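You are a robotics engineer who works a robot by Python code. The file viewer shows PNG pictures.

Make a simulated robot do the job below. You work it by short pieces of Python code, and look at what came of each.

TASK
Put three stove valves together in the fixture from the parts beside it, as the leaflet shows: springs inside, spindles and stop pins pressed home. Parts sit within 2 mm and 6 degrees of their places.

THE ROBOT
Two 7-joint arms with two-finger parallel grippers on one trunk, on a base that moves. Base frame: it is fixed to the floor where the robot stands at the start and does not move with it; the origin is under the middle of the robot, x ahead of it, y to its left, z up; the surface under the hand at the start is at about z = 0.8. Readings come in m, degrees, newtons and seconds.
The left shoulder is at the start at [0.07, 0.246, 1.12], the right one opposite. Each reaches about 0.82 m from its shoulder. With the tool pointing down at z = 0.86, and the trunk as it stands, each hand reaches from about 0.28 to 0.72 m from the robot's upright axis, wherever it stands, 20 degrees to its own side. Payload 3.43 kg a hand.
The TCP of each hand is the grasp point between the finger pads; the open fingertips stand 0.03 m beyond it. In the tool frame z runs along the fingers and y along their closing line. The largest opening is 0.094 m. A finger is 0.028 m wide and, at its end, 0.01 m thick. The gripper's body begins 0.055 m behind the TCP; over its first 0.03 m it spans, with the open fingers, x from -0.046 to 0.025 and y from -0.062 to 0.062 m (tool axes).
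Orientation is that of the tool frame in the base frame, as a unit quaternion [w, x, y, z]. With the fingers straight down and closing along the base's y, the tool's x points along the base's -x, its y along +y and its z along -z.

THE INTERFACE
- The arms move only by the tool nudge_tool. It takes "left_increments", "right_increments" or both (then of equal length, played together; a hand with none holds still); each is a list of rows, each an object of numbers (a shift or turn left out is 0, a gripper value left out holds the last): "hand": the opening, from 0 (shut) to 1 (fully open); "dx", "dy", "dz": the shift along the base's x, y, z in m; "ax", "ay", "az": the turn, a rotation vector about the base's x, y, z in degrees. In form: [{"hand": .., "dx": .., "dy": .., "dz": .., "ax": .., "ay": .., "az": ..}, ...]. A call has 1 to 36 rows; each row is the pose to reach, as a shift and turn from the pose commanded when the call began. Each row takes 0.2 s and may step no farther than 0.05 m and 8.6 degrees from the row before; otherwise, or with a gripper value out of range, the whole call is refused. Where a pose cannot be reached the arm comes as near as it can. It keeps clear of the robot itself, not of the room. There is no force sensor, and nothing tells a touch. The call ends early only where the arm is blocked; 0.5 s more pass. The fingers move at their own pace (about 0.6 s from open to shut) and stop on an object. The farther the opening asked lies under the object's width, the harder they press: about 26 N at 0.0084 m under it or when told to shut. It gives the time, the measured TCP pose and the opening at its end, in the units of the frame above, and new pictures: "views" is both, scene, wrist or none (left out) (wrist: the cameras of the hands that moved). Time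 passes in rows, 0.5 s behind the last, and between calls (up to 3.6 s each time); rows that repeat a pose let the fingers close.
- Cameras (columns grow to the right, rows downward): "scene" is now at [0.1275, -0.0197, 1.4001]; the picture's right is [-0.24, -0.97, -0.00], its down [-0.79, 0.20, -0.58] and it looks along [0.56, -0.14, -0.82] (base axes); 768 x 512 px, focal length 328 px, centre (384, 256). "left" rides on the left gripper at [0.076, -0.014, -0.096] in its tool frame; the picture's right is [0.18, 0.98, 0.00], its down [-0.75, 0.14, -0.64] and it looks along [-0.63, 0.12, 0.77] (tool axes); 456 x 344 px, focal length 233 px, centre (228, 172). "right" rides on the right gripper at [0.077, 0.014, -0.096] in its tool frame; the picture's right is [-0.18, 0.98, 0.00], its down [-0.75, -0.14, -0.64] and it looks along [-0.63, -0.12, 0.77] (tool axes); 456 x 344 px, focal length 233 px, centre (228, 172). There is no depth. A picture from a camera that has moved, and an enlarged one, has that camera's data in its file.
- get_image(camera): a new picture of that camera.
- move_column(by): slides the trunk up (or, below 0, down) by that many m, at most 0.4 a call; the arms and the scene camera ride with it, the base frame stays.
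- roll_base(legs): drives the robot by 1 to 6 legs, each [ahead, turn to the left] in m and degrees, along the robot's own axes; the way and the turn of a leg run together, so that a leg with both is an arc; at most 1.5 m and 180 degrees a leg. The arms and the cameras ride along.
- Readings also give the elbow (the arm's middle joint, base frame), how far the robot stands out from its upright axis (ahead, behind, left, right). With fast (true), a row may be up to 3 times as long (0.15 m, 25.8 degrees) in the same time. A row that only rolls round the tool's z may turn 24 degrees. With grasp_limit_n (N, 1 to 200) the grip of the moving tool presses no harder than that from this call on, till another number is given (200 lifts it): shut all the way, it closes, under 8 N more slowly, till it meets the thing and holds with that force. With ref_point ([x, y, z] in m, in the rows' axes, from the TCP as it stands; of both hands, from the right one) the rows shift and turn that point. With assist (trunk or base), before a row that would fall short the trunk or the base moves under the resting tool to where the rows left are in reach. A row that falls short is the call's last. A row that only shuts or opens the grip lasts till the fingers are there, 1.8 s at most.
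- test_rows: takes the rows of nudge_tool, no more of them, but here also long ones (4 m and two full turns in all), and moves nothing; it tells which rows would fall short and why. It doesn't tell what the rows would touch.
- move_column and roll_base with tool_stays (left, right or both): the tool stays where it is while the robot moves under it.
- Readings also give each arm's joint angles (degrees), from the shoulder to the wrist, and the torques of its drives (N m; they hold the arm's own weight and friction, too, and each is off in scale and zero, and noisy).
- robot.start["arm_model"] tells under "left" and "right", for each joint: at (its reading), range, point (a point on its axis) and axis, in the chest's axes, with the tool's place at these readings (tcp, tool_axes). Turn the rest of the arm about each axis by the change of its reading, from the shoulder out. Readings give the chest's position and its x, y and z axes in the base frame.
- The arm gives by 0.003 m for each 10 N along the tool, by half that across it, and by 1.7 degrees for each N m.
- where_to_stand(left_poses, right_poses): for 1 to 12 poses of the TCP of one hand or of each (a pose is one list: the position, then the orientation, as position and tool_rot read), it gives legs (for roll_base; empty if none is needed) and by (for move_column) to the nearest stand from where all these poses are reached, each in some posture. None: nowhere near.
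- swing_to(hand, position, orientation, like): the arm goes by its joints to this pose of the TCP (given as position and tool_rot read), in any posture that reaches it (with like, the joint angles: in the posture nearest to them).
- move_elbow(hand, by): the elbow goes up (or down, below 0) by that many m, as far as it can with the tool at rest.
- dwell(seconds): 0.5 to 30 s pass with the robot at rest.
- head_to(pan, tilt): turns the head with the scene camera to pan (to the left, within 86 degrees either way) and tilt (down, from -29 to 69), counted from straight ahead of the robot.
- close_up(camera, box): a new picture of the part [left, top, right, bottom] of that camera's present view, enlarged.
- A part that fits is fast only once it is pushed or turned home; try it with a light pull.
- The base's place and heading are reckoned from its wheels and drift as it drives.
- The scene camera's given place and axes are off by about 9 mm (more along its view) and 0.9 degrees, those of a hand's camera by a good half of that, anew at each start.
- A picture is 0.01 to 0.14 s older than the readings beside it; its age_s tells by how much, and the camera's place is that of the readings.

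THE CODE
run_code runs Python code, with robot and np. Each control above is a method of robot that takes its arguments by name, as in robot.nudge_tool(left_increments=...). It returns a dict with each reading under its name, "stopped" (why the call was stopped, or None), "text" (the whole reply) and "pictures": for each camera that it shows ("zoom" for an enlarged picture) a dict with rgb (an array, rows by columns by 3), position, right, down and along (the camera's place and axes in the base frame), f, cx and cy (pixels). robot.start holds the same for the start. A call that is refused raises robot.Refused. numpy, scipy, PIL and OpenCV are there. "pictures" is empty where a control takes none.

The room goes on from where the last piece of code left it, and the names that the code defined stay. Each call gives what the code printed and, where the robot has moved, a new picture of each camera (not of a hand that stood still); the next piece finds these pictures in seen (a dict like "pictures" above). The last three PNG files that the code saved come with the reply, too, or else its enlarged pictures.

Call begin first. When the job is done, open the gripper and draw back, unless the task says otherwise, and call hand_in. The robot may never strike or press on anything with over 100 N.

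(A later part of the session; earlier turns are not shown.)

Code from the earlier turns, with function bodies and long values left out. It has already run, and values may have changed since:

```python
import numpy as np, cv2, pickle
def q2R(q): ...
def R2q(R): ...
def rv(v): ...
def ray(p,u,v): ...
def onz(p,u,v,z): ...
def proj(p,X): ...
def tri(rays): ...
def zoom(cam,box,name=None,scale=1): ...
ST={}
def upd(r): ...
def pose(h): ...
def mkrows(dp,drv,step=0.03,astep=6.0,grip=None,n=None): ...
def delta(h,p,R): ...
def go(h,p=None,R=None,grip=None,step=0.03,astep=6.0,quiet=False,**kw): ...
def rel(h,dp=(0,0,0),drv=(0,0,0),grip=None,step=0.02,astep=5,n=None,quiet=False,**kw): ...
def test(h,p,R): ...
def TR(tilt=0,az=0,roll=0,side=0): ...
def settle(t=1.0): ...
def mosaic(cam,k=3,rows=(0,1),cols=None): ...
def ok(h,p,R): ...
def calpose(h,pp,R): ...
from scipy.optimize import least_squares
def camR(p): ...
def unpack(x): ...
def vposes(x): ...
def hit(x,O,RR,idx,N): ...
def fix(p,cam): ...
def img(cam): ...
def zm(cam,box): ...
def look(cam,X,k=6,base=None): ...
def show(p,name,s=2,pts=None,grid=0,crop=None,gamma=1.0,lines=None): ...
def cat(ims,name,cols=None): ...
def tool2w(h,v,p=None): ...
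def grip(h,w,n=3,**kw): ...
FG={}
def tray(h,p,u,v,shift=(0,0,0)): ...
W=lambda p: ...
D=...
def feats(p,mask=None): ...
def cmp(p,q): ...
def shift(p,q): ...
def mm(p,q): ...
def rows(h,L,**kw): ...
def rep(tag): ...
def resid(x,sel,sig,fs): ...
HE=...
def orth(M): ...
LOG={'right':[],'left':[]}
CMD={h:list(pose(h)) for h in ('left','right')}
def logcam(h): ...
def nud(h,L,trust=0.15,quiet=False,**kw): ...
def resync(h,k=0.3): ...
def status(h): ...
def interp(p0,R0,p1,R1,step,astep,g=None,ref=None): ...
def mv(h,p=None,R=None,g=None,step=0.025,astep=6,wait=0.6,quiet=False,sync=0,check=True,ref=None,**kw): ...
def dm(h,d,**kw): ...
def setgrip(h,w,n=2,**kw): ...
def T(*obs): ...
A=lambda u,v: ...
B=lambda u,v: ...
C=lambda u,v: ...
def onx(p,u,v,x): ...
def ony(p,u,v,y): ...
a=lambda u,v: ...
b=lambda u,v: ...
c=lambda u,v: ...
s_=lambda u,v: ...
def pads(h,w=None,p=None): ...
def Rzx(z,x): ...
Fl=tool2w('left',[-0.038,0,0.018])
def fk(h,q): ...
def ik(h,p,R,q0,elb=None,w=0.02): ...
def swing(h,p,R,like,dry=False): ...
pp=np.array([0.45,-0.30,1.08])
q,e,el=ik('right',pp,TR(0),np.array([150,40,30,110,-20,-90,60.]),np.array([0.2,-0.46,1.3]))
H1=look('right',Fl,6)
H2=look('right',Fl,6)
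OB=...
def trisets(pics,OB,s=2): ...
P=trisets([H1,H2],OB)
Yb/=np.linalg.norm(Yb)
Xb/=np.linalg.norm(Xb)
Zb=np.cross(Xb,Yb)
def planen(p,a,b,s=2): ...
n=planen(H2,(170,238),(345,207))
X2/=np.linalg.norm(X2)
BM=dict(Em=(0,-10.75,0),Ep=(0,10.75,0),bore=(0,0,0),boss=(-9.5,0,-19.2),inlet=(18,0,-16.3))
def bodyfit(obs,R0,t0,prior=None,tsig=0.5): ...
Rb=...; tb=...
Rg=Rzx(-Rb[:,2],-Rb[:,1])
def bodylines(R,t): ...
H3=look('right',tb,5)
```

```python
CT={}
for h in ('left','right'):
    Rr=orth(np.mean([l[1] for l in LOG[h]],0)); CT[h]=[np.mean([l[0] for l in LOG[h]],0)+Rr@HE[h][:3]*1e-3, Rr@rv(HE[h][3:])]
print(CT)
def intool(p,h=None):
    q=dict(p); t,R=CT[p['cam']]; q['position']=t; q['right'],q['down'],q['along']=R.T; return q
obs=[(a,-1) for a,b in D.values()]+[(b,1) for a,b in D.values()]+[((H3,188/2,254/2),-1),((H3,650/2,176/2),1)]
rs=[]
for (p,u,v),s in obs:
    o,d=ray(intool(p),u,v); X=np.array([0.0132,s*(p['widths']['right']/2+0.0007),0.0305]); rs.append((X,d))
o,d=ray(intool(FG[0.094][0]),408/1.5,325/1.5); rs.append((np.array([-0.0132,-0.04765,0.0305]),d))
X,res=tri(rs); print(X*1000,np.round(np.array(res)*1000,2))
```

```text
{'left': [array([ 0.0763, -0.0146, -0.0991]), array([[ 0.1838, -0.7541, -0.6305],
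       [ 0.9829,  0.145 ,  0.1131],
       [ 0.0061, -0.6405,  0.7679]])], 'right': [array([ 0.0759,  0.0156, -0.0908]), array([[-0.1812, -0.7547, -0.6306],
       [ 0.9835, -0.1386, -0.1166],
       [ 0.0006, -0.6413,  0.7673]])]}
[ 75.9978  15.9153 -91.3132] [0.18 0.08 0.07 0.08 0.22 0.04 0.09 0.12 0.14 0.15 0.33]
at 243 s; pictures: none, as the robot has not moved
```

```python
CT['right'][0]=X.copy()
_fix0=fix
def fix(p,cam):
    q=_fix0(p,cam)
    if cam in CT:
        Rt=np.array([q['right'],q['down'],q['along']]).T@CT[cam][1].T
        c1=q['position']-Rt@CT[cam][0]; c2=pose(cam)[0]; c3=CMD[cam][0]
        P=(c1+c2+c3)/3 if np.linalg.norm(c3-(c1+c2)/2)<0.0025 else (c1+c2)/2
        q['position']=P+Rt@CT[cam][0]; q['poses'][cam]=(P,Rt)
    return q
mv('right',tb+Rb[:,2]*0.0268,step=0.004)
H4=look('right',tb,5); show(H4,'a.png',2,lines=bodylines(Rb,tb)+pads('right',p=H4))
S4=look('scene',tb,12); show(S4,'b.png',1.3)
```

```text
right at [ 0.4401 -0.0957  1.0439] meas-cmd mm [-1.6  0.5 -0.9] deg [-0.06 -0.12  0.14] w 0.0256 q [131.4, 31.4, 64.9, 110.1, -34.4, -97.9, 19.3] elb z 1.2849
at 244 s; pictures: scene, right, a.png, b.png
```

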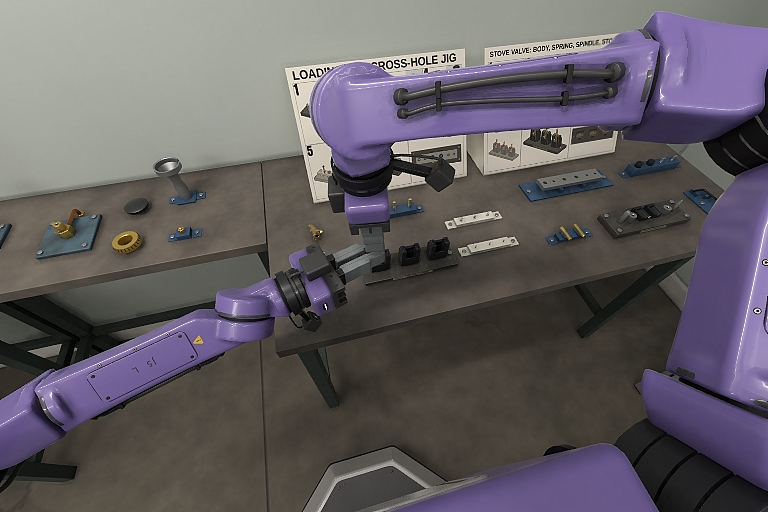

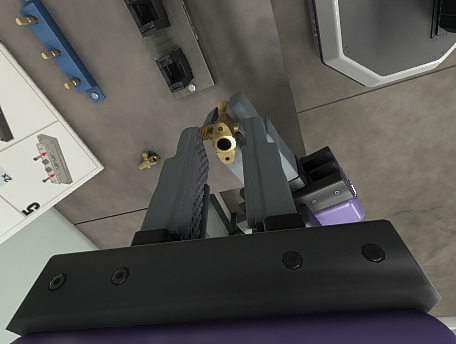

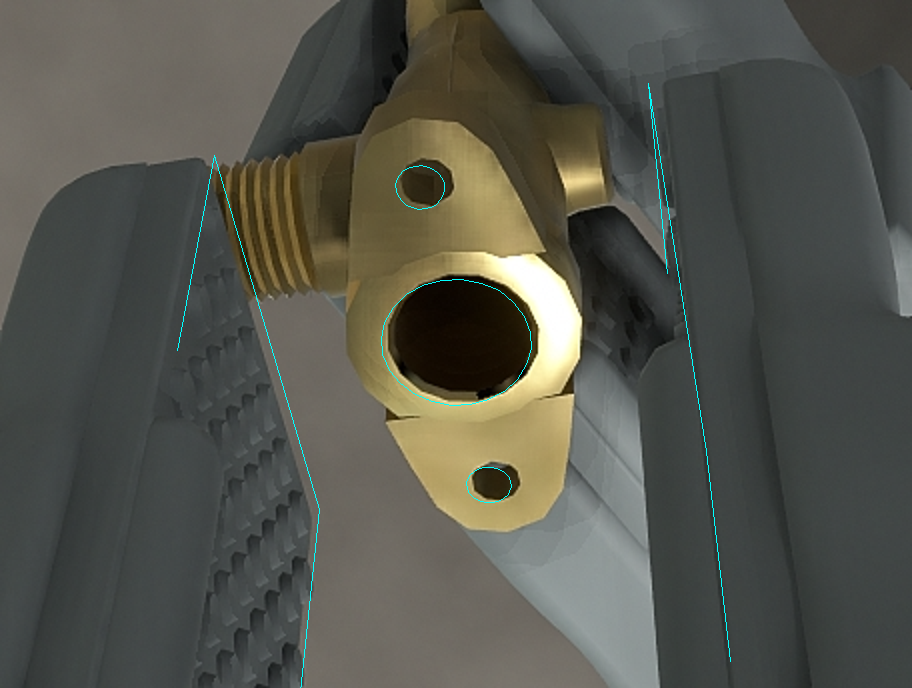

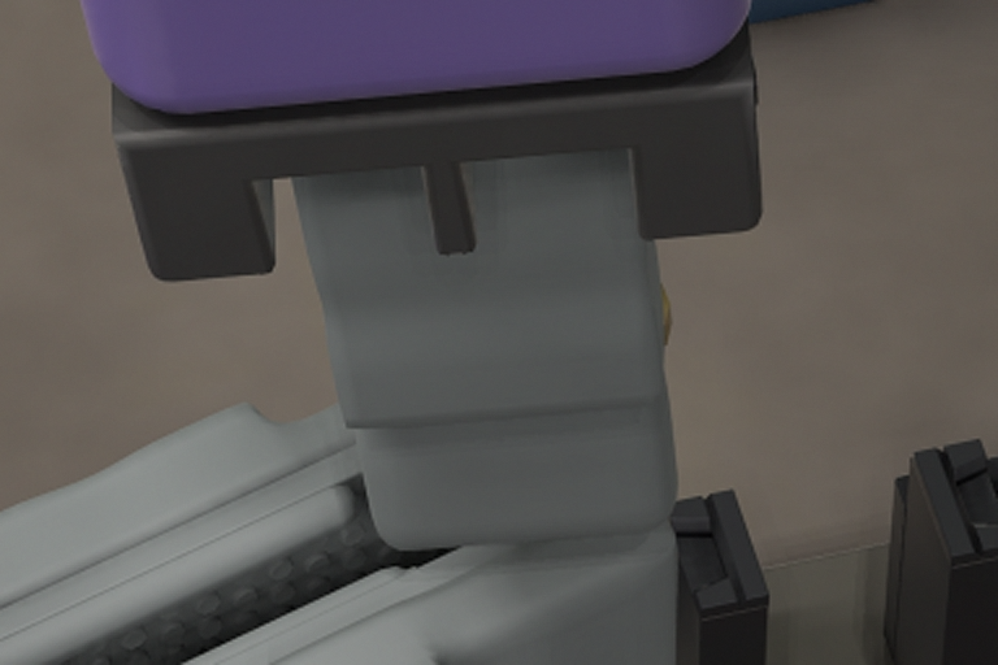

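```python
print(setgrip('right',0.0,n=3,grasp_limit_n=20)); settle(0.8); print(ST['right_width'],ST['left_width'])
H5=look('right',tb,5); show(H5,'a.png',2,lines=bodylines(Rb,tb)+pads('right',p=H5))
```

```text
0.0132
0.0132 0.0119
at 246 s; pictures: scene, right, a.png
```

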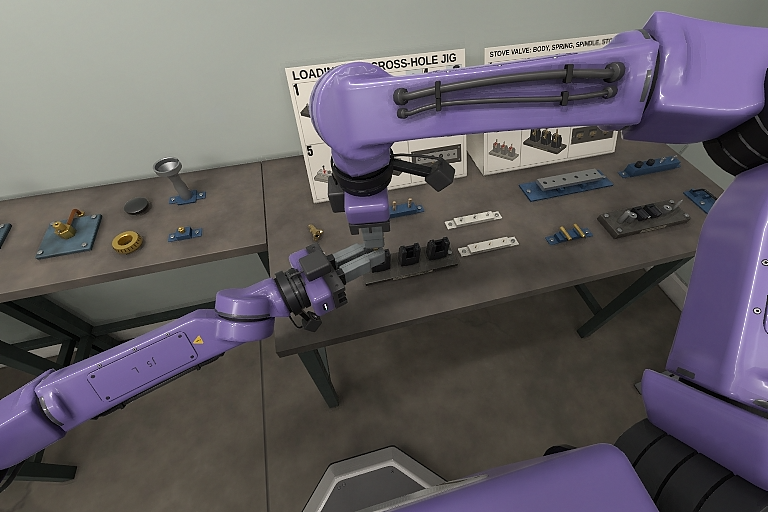

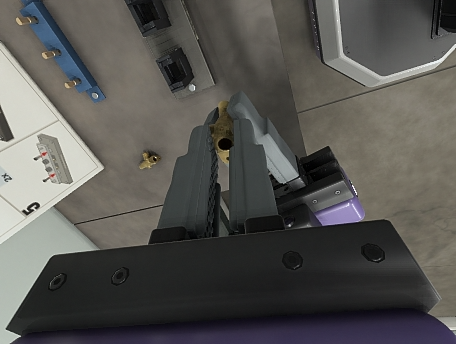

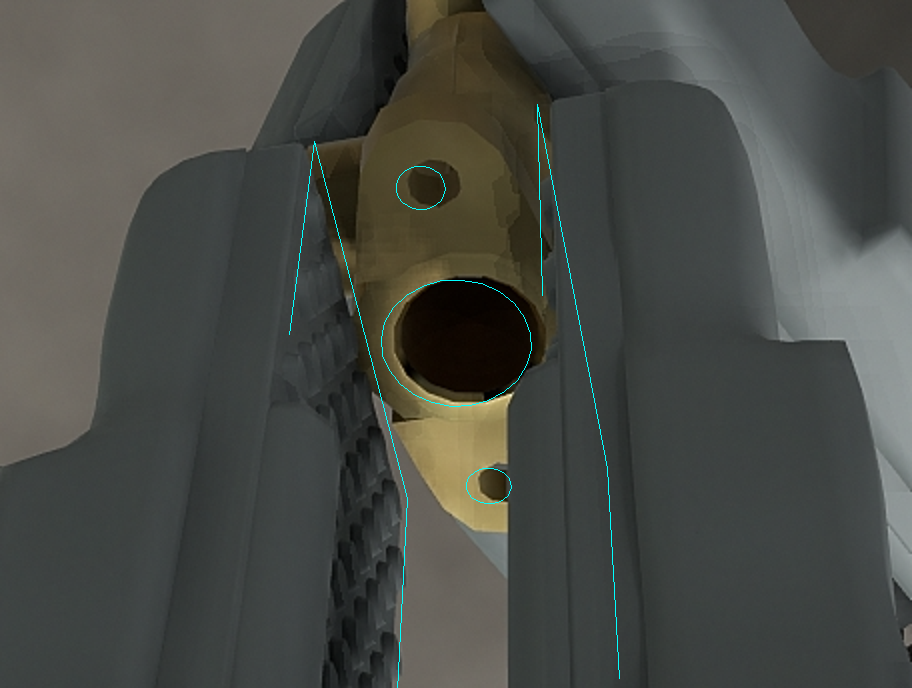

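```python
print(setgrip('left',0.05,n=3)); settle(0.5)
mv('left',CMD['left'][0]-CMD['left'][1][:,2]*0.045+[0,0,-0.005],step=0.012)
print(ST['right_width'])
H6=look('right',tb,5); show(H6,'a.png',2,lines=bodylines(Rb,tb)+pads('right',p=H6))
G1=look('left',tb+[0,0,-0.02],3); show(G1,'b.png',2)
```

```text
0.0497
left at [ 0.4275 -0.036   0.9752] meas-cmd mm [0.4 0.9 0.2] deg [0.03 0.18 0.14] w 0.0497 q [55.8, 51.0, 99.0, 123.6, -143.6, 4.1, 24.2] elb z 1.009
0.0132
at 250 s; pictures: scene, left, a.png, b.png
```

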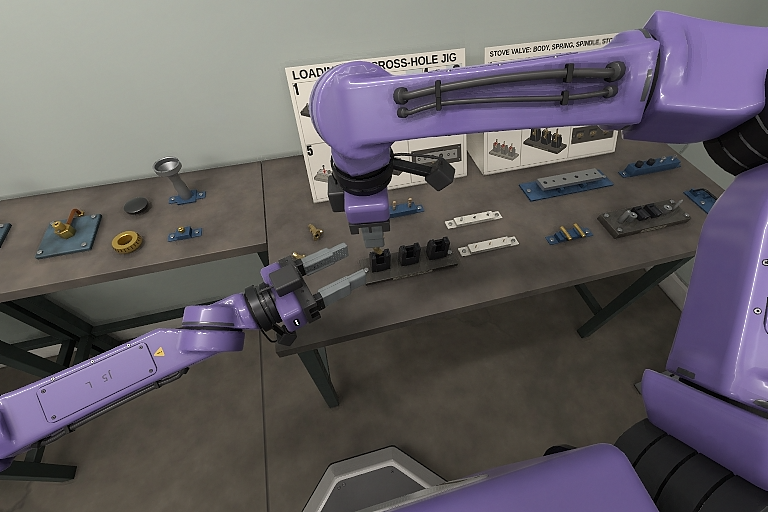

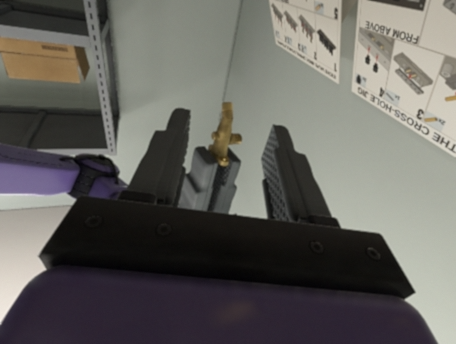

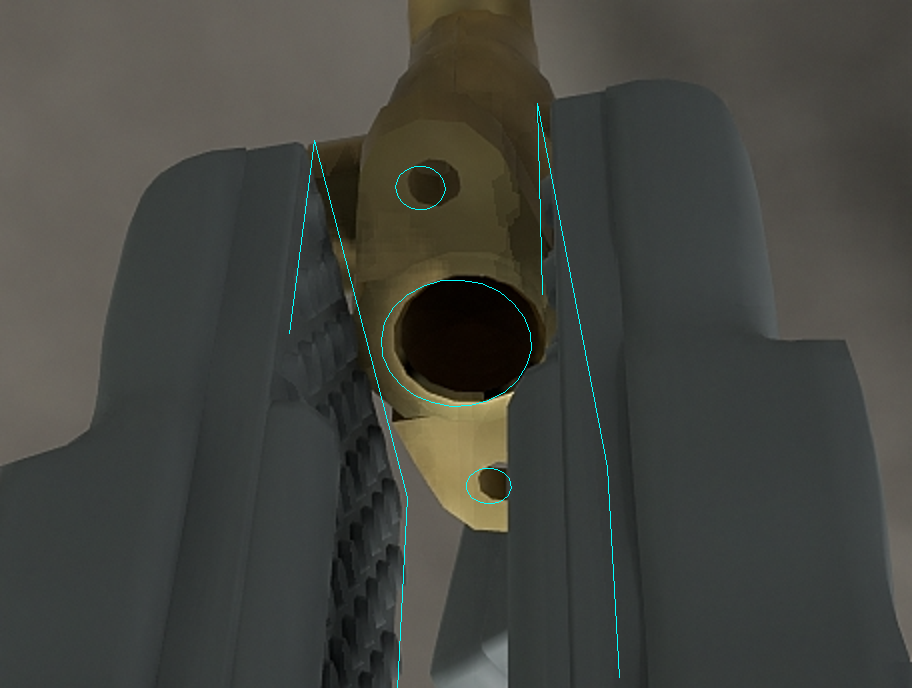

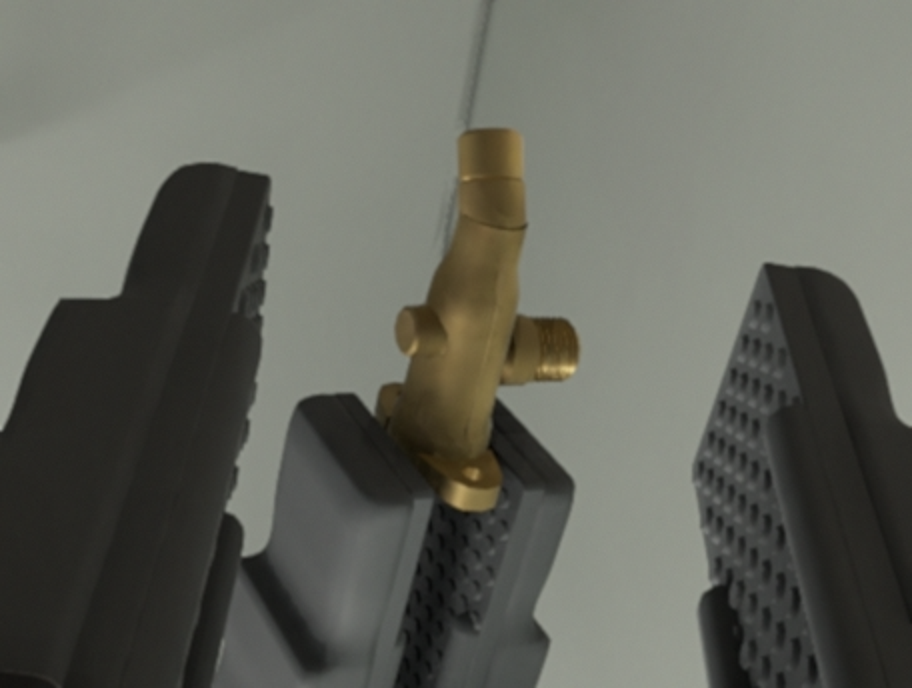

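```python
mv('left',[0.42,0.08,0.98],step=0.03)
PK=[np.array([0.5255,y,0.858]) for y in (-0.258,-0.193,-0.128)]
mv('right',[0.49,-0.17,1.02],TR(0,0),astep=5)
mv('right',PK[0]+[0,0,0.09],TR(0,-90),astep=5); logcam('right')
H7=look('right',tool2w('right',[0,0,0.05]),3); show(H7,'a.png',2,gamma=0.7)
S7=look('scene',PK[0]+[0,0,0.025],8); show(S7,'b.png',1.3,gamma=0.7)
```

```text
left at [0.4179 0.0812 0.9776] meas-cmd mm [-2.1  1.2 -2.4] deg [0.08 0.24 0.1 ] w 0.0497 q [87.6, 73.2, 66.0, 128.9, -152.6, 28.0, 28.2] elb z 1.1021
right at [ 0.4903 -0.1701  1.0189] meas-cmd mm [ 0.3 -0.1 -1.1] deg [ 0.23 -0.11  0.11] w 0.0132 q [139.9, 33.2, 43.4, 103.2, -27.7, -84.2, 70.6] elb z 1.3005
right at [ 0.5256 -0.257   0.9482] meas-cmd mm [0.1 1.  0.2] deg [0.24 0.08 0.16] w 0.0132 q [141.7, 24.8, 18.3, 97.7, -20.7, -64.2, 131.6] elb z 1.3125
at 261 s; pictures: scene, right, left, a.png, b.png
```

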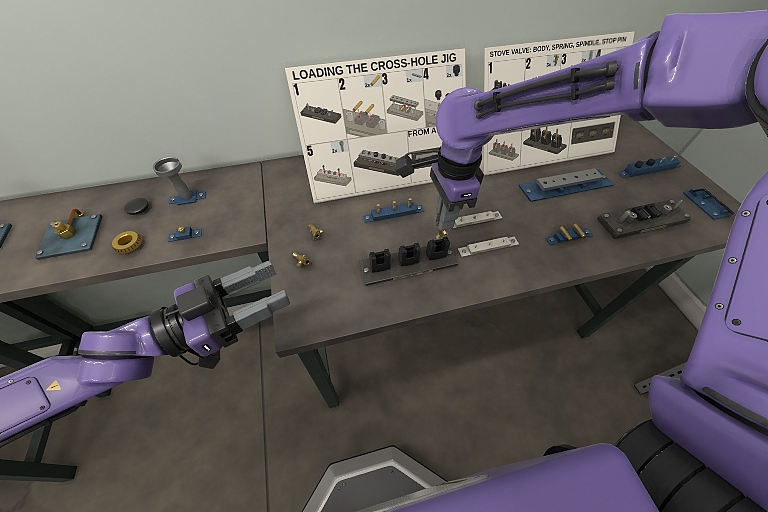

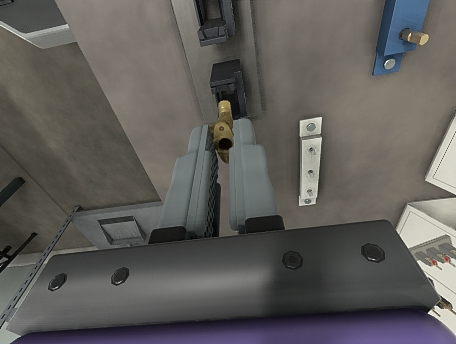

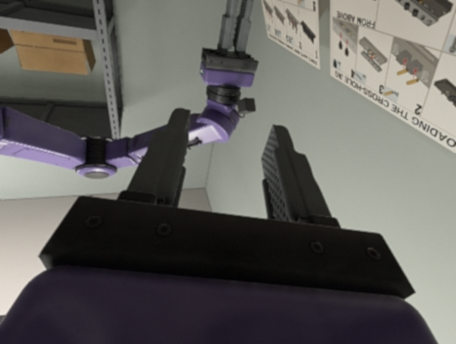

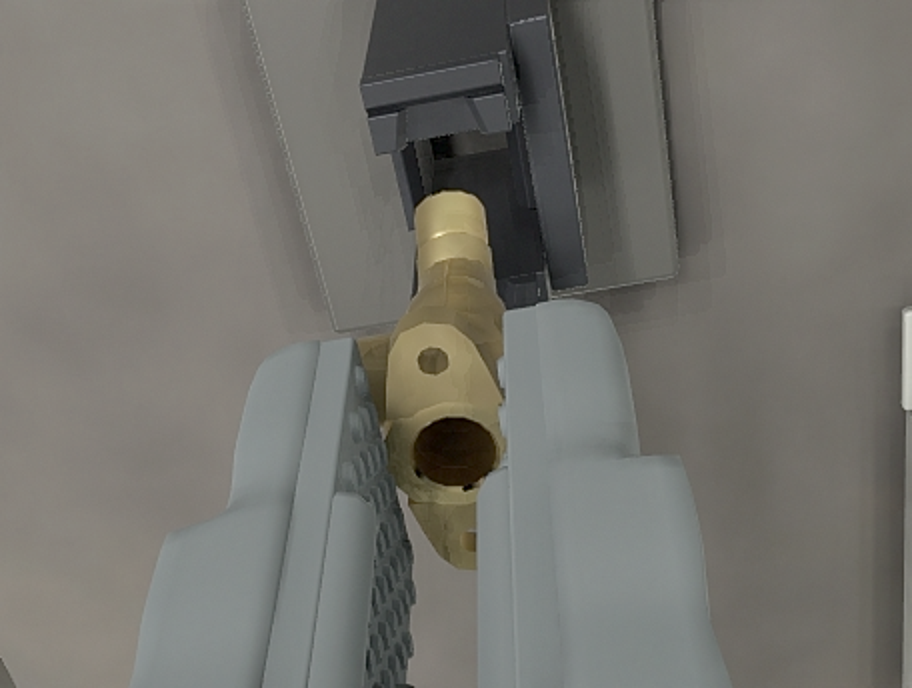

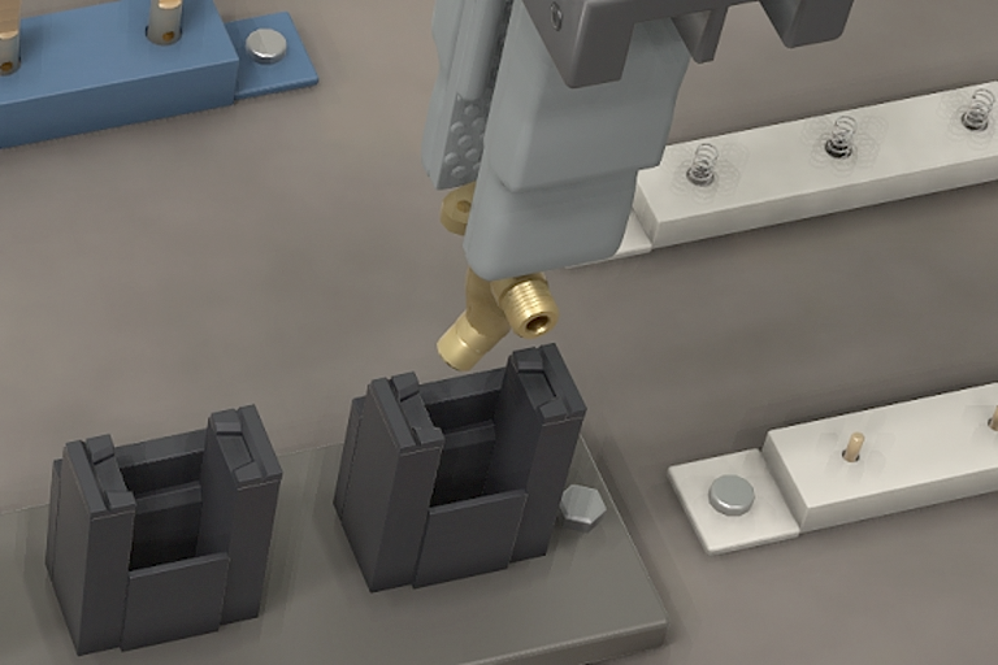

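```python
def pocketlines(c):
    L=[]
    for s in (-1,1):
        P=lambda x,y,z:c+np.array([x,s*y,z])*1e-3
        L+=[[P(-9,20,-50),P(-9,20,0),P(9,20,0),P(9,20,-50),P(-9,20,-50)],[P(-9,20,0),P(-9,11,0),P(-9,11,-23)],[P(9,20,0),P(9,11,0)]]
    return L
for n,uv,z in (('bore',(456,451),0.027),('ear',(433,360),0.027),('outlet',(451,205),0.070)):
    o,d=ray(intool(H7),uv[0]/2,uv[1]/2); print(n,(o+d*(z-o[2])/d[2])*1000)
show(H7,'a.png',2,gamma=0.7,lines=pocketlines(PK[0]))
show(S7,'b.png',1.3,gamma=0.7,lines=pocketlines(PK[0])+pocketlines(PK[1])+pads('right',p=H7))
print(T((H7,2,451,200),(S7,1.3,450,358)), H7['poses']['right'][0])
```

```text
bore [ 0.7901  0.4008 27.    ]
ear [11.2704  0.1763 27.    ]
outlet [ 7.9758  0.7639 70.    ]
(array([ 0.5262, -0.2489,  0.8771]), array([0.07, 0.07])) [ 0.5256 -0.2574  0.9479]
at 261 s; pictures: a.png, b.png
```

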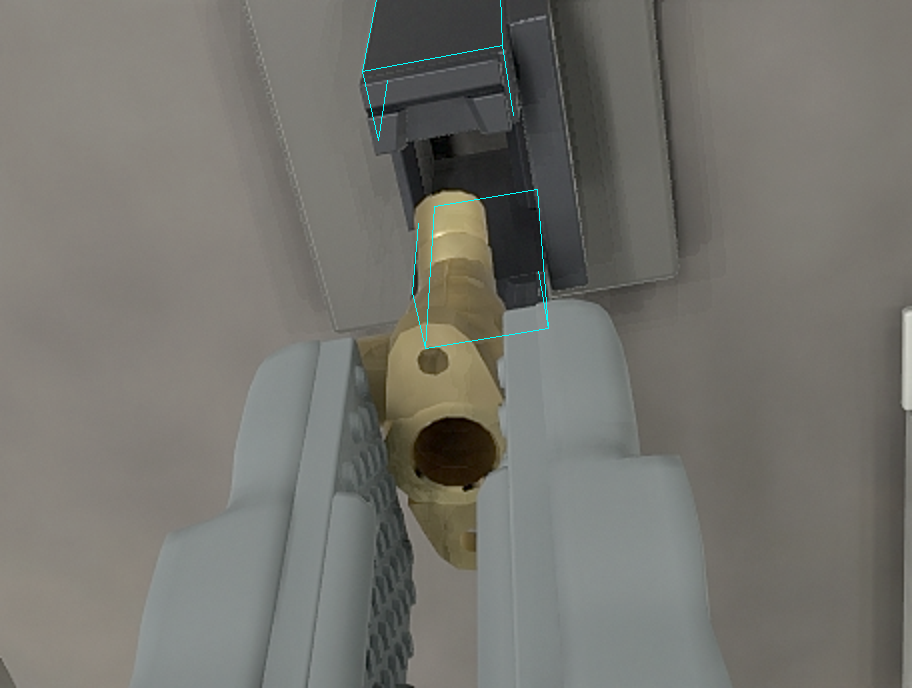

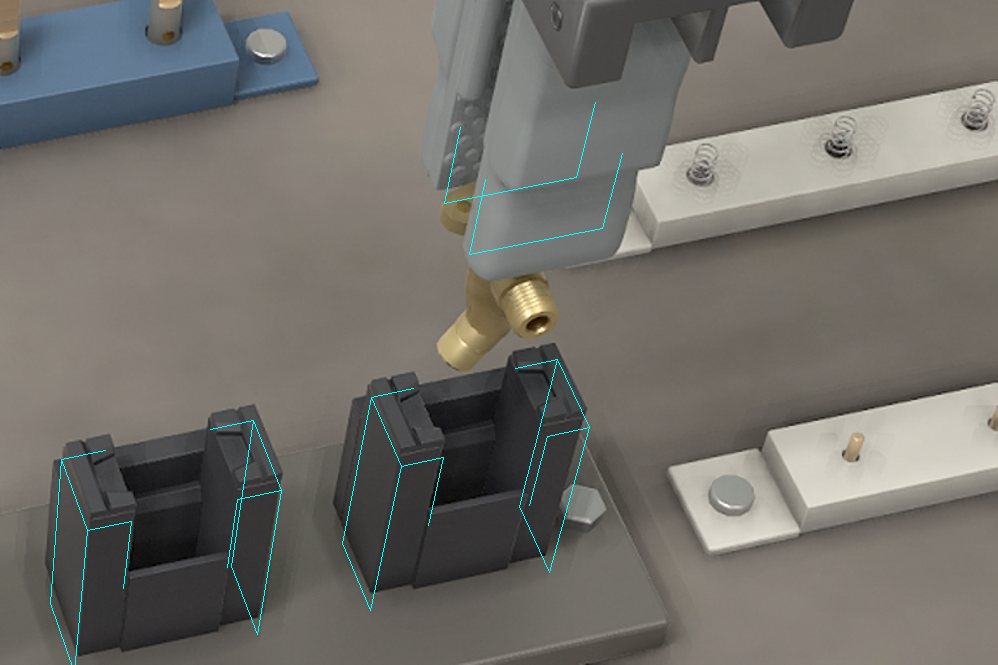

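```python
for uv in ((361,85),(499,60)): print(onz(H7,uv[0]/2,uv[1]/2,0.858))
for uv in ((375,155),(511,131)): print(onz(H7,uv[0]/2,uv[1]/2,0.858))
mv('right',PK[0]+[0,-0.003,0.078],step=0.005)
H8=look('right',tool2w('right',[0.005,0,0.06]),3.5); show(H8,'a.png',2,gamma=0.7,lines=pocketlines(PK[0]))
H8b=look('right',PK[1],4); show(H8b,'c.png',2,gamma=0.7,lines=pocketlines(PK[1]))
S8=look('scene',PK[0]+[0,0,0.015],10); show(S8,'b.png',1.3,gamma=0.7)
```

```text
[ 0.5159 -0.2396  0.858 ]
[ 0.5338 -0.2397  0.858 ]
[ 0.5156 -0.2489  0.858 ]
[ 0.5338 -0.2489  0.858 ]
right at [ 0.525  -0.2599  0.9357] meas-cmd mm [-0.5  1.1 -0.3] deg [0.24 0.08 0.16] w 0.0132 q [140.4, 24.9, 17.6, 97.9, -21.8, -62.3, 130.7] elb z 1.3072
at 263 s; pictures: scene, right, a.png, c.png, b.png
```

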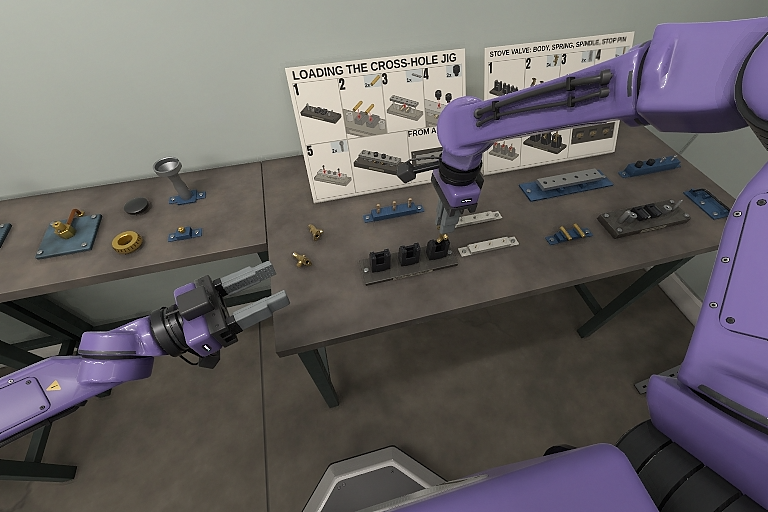

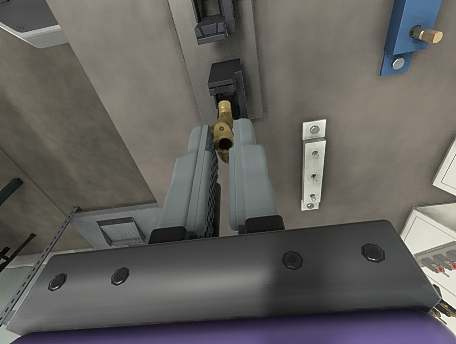

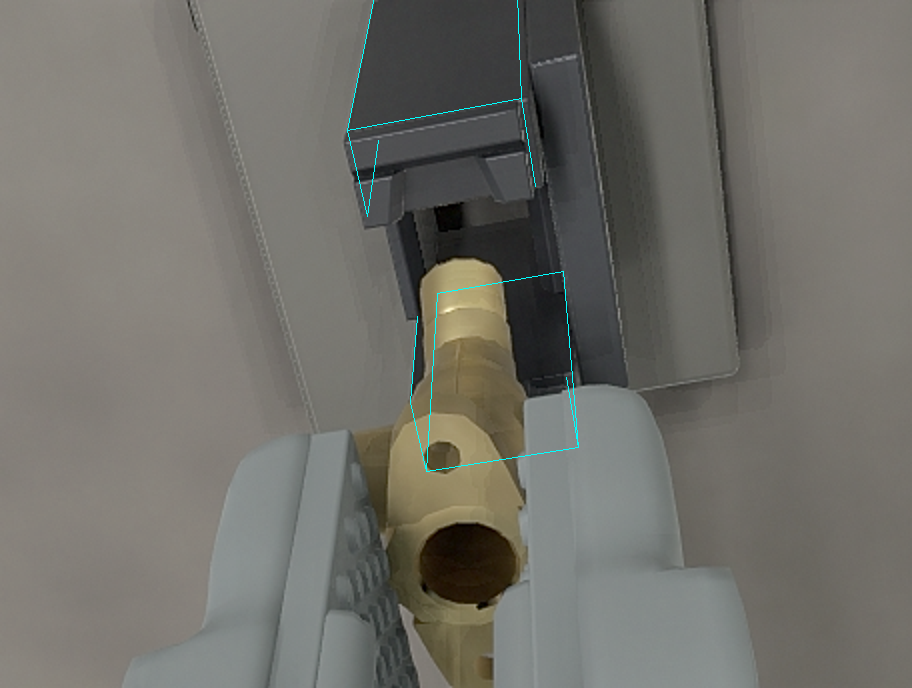

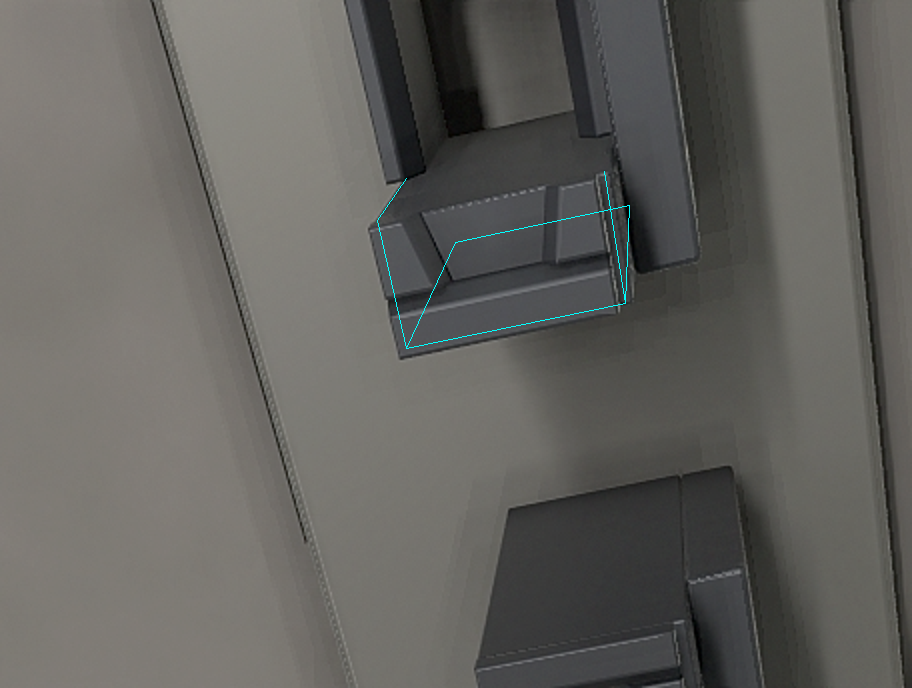

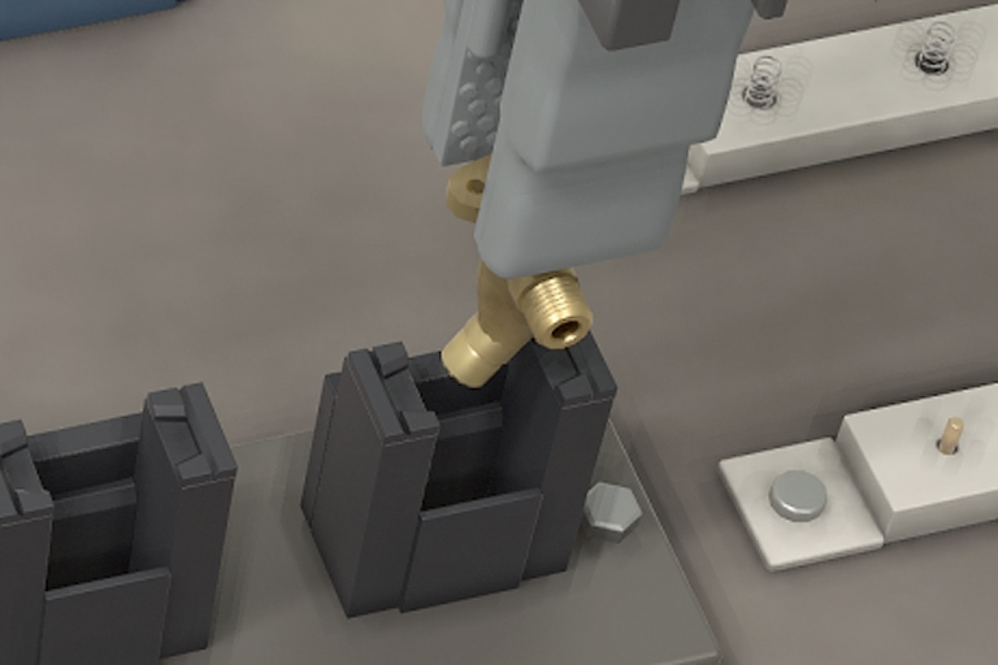

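```python
PK=[np.array([0.525,y,0.858]) for y in (-0.259,-0.194,-0.129)]
def tz(p,u,v,z,s=2):
    o,d=ray(intool(p),u/s,v/s); return (o+d*(z-o[2])/d[2])*1000
print(tz(H6,433,183,0.027),tz(H6,498,483,0.027),tz(H6,470,339,0.027))
mv('right',[0.5246,-0.2618,0.925],TR(0,-91),step=0.005)
H9=look('right',tool2w('right',[0.005,0,0.05]),3.5); S9=look('scene',PK[0]+[0,0,0.0],10)
mv('right',[0.5246,-0.2614,0.908],step=0.004)
H10=look('right',tool2w('right',[0.005,0,0.04]),3.5); S10=look('scene',PK[0]+[0,0,0.0],10)
cat([show(H9,None,1.5,gamma=0.7,lines=pocketlines(PK[0])),show(H10,None,1.5,gamma=0.7,lines=pocketlines(PK[0]))],'a.png')
cat([show(S9,None,1,gamma=0.7),show(S10,None,1,gamma=0.7)],'b.png')
```

```text
[11.128   0.1088 27.    ] [-10.5605  -0.1033  27.    ] [ 0.3446  0.193  27.    ]
right at [ 0.5241 -0.2619  0.9252] meas-cmd mm [-0.5 -0.1  0.2] deg [0.33 0.16 0.35] w 0.0132 q [139.3, 25.0, 17.4, 98.0, -22.9, -60.8, 131.4] elb z 1.3025
right at [ 0.5245 -0.2617  0.9081] meas-cmd mm [-0.1 -0.3  0.1] deg [0.33 0.16 0.35] w 0.0132 q [137.3, 24.4, 17.0, 98.0, -24.0, -58.1, 130.8] elb z 1.2957
at 266 s; pictures: scene, right, a.png, b.png
```

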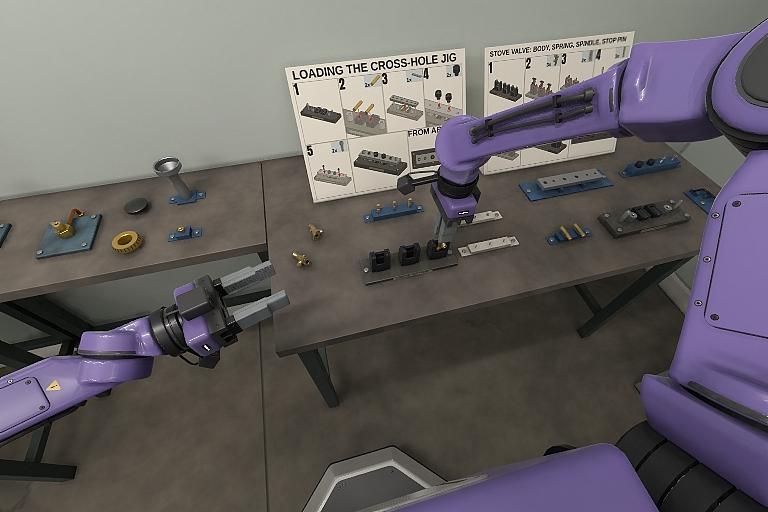

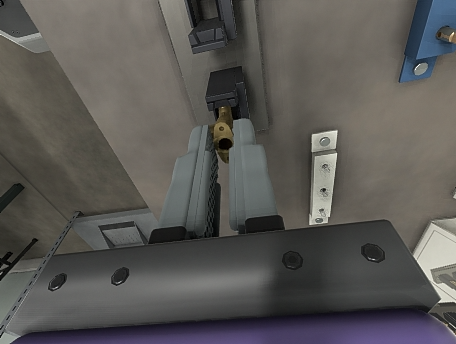

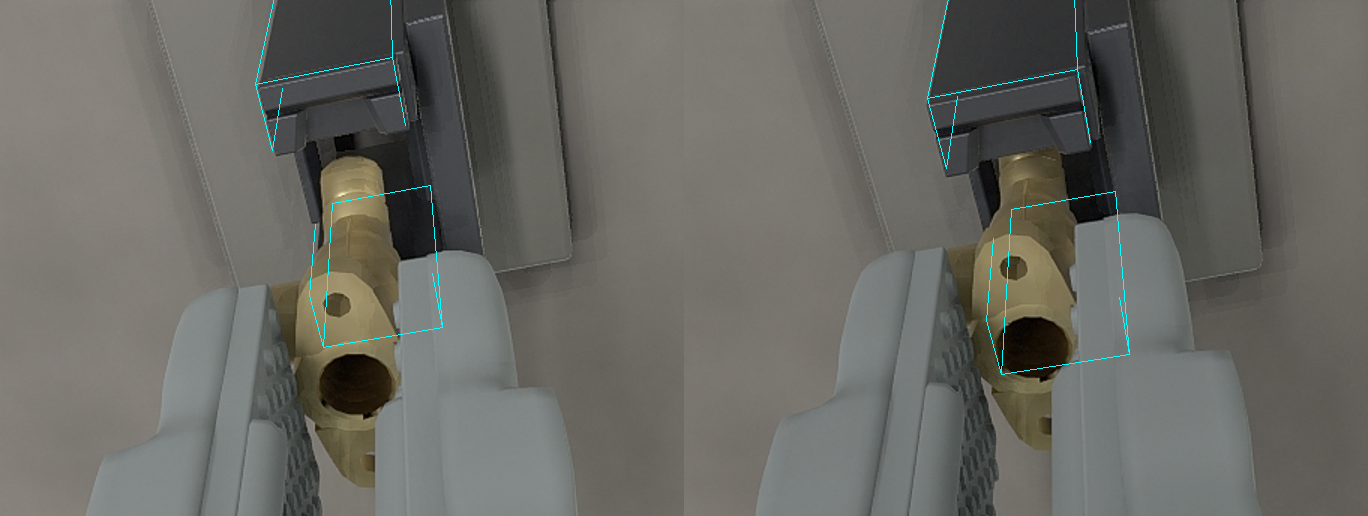

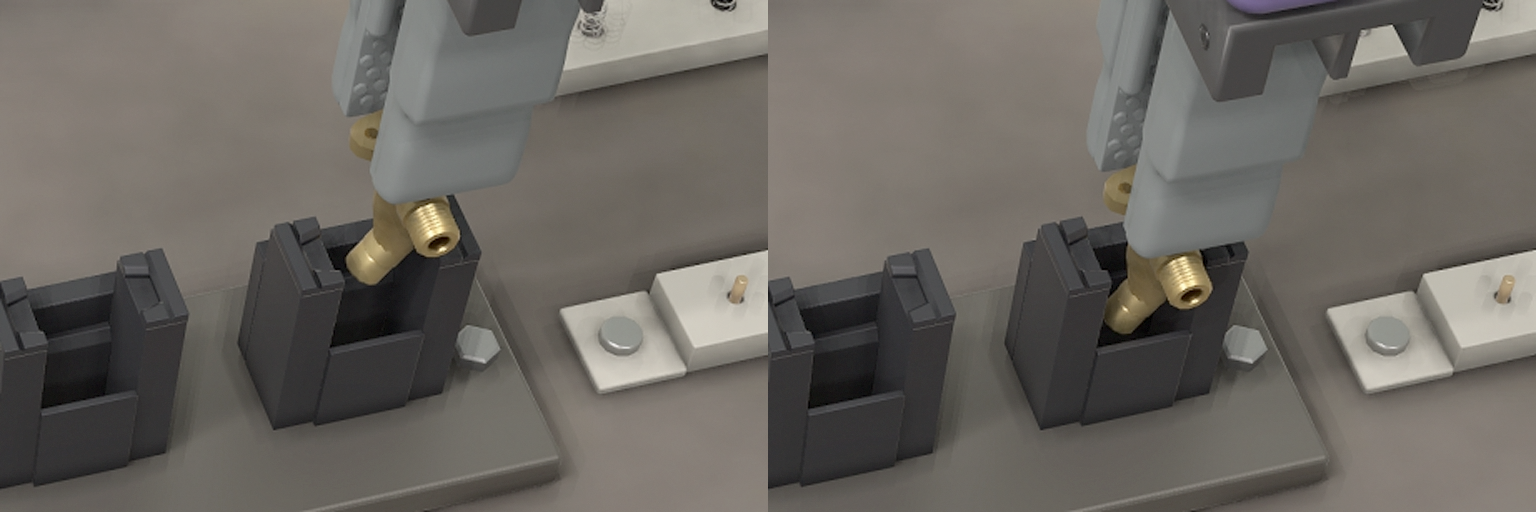

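```python
mv('right',[0.5247,-0.2602,0.896],TR(0,-90),step=0.003)
H9=look('right',tool2w('right',[0.005,0,0.03]),4.5); S9=look('scene',PK[0]+[0,0,0.0],10)
mv('right',[0.5247,-0.2598,0.8895],step=0.002)
H10=look('right',tool2w('right',[0.005,0,0.03]),4.5); S10=look('scene',PK[0]+[0,0,0.0],10)
cat([show(H9,None,1.5,gamma=0.7,lines=pocketlines(PK[0])),show(H10,None,1.5,gamma=0.7,lines=pocketlines(PK[0]))],'a.png')
cat([show(S9,None,1,gamma=0.7),show(S10,None,1,gamma=0.7)],'b.png')
```

```text
right at [ 0.5248 -0.2595  0.8954] meas-cmd mm [ 0.1  0.7 -0.6] deg [ 0.24  0.08 -0.08] w 0.0132 q [135.3, 24.5, 17.6, 97.6, -25.8, -56.7, 130.9] elb z 1.2913
right at [ 0.5235 -0.2599  0.8902] meas-cmd mm [-1.2 -0.1  0.7] deg [ 0.16  0.   -0.08] w 0.0132 q [134.8, 24.3, 17.3, 97.6, -26.2, -55.9, 130.7] elb z 1.2861
at 270 s; pictures: scene, right, a.png, b.png
```

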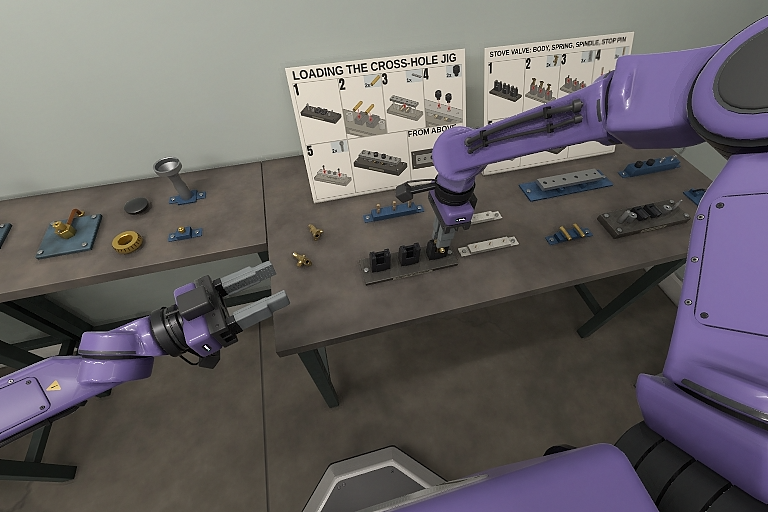

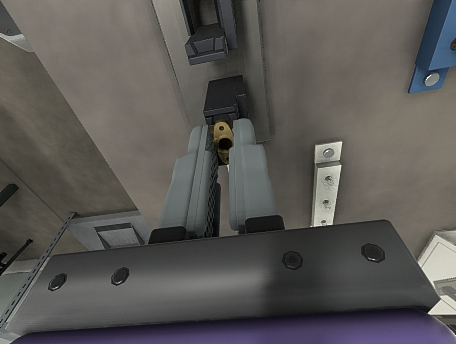

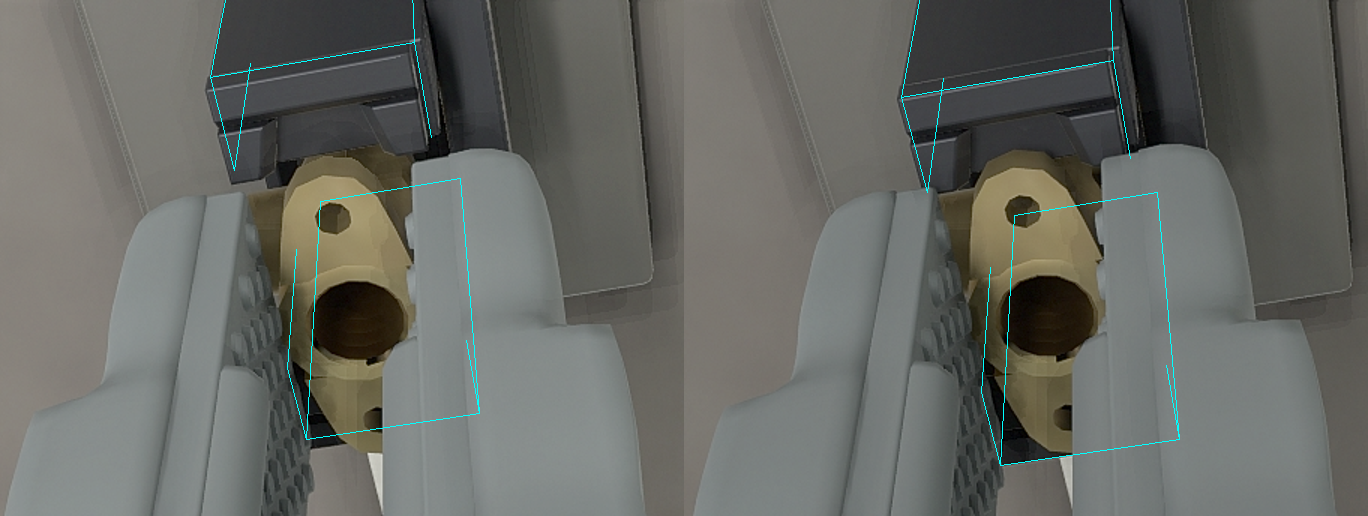

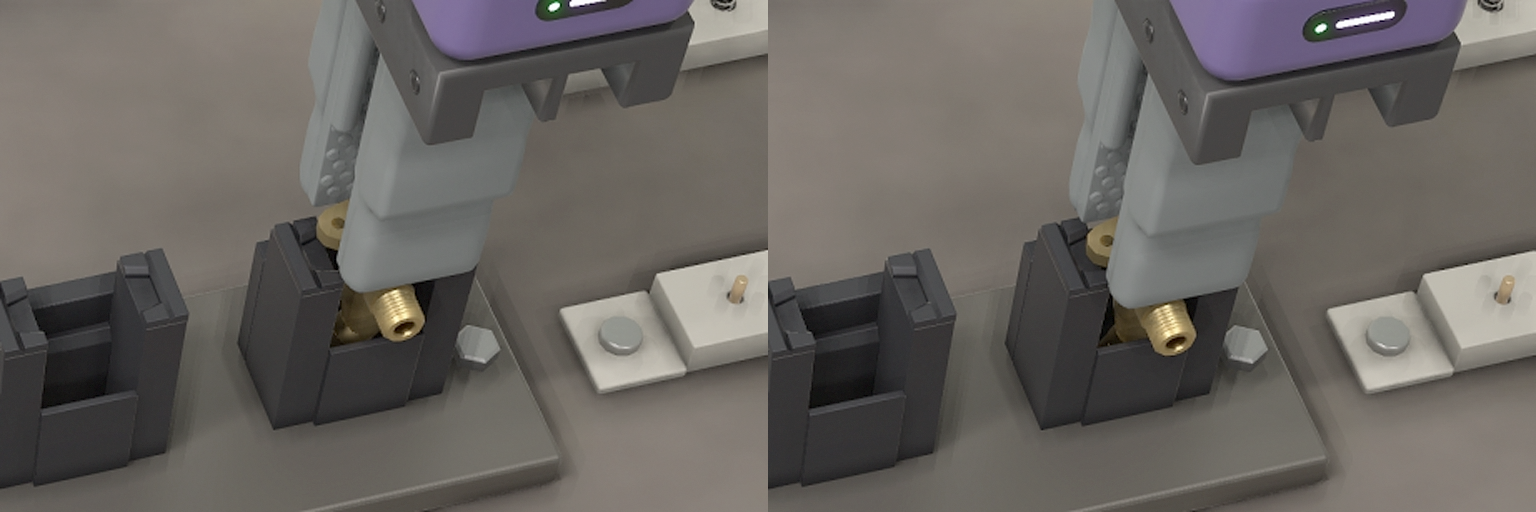

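```python
mv('right',[0.5247,-0.2590,0.8885],step=0.002)
H9=look('right',tool2w('right',[0.005,0,0.03]),4.5)
setgrip('right',0.018,n=2); settle(0.5); setgrip('right',0.03,n=2); settle(0.5)
H10=look('right',tool2w('right',[0.005,0,0.03]),4.5)
dm('right',[0,0,25],step=0.008)
H11=look('right',PK[0],6); S10=look('scene',PK[0]+[0,0,-0.01],10)
cat([show(H9,None,1.5,gamma=0.7),show(H10,None,1.5,gamma=0.7)],'a.png')
show(H11,'b.png',2,gamma=0.7); show(S10,'c.png',1,gamma=0.7)
```

```text
right at [ 0.5235 -0.2599  0.8902] meas-cmd mm [-1.2 -0.9  1.7] deg [ 0.16  0.   -0.08] w 0.0132 q [134.7, 24.2, 17.3, 97.5, -26.1, -55.9, 130.7] elb z 1.2861
right at [ 0.5246 -0.2586  0.9132] meas-cmd mm [-0.1  0.4 -0.3] deg [ 0.16  0.   -0.  ] w 0.0302 q [138.0, 24.1, 17.3, 98.2, -23.9, -58.6, 130.8] elb z 1.2996
at 275 s; pictures: scene, right, a.png, b.png, c.png
```

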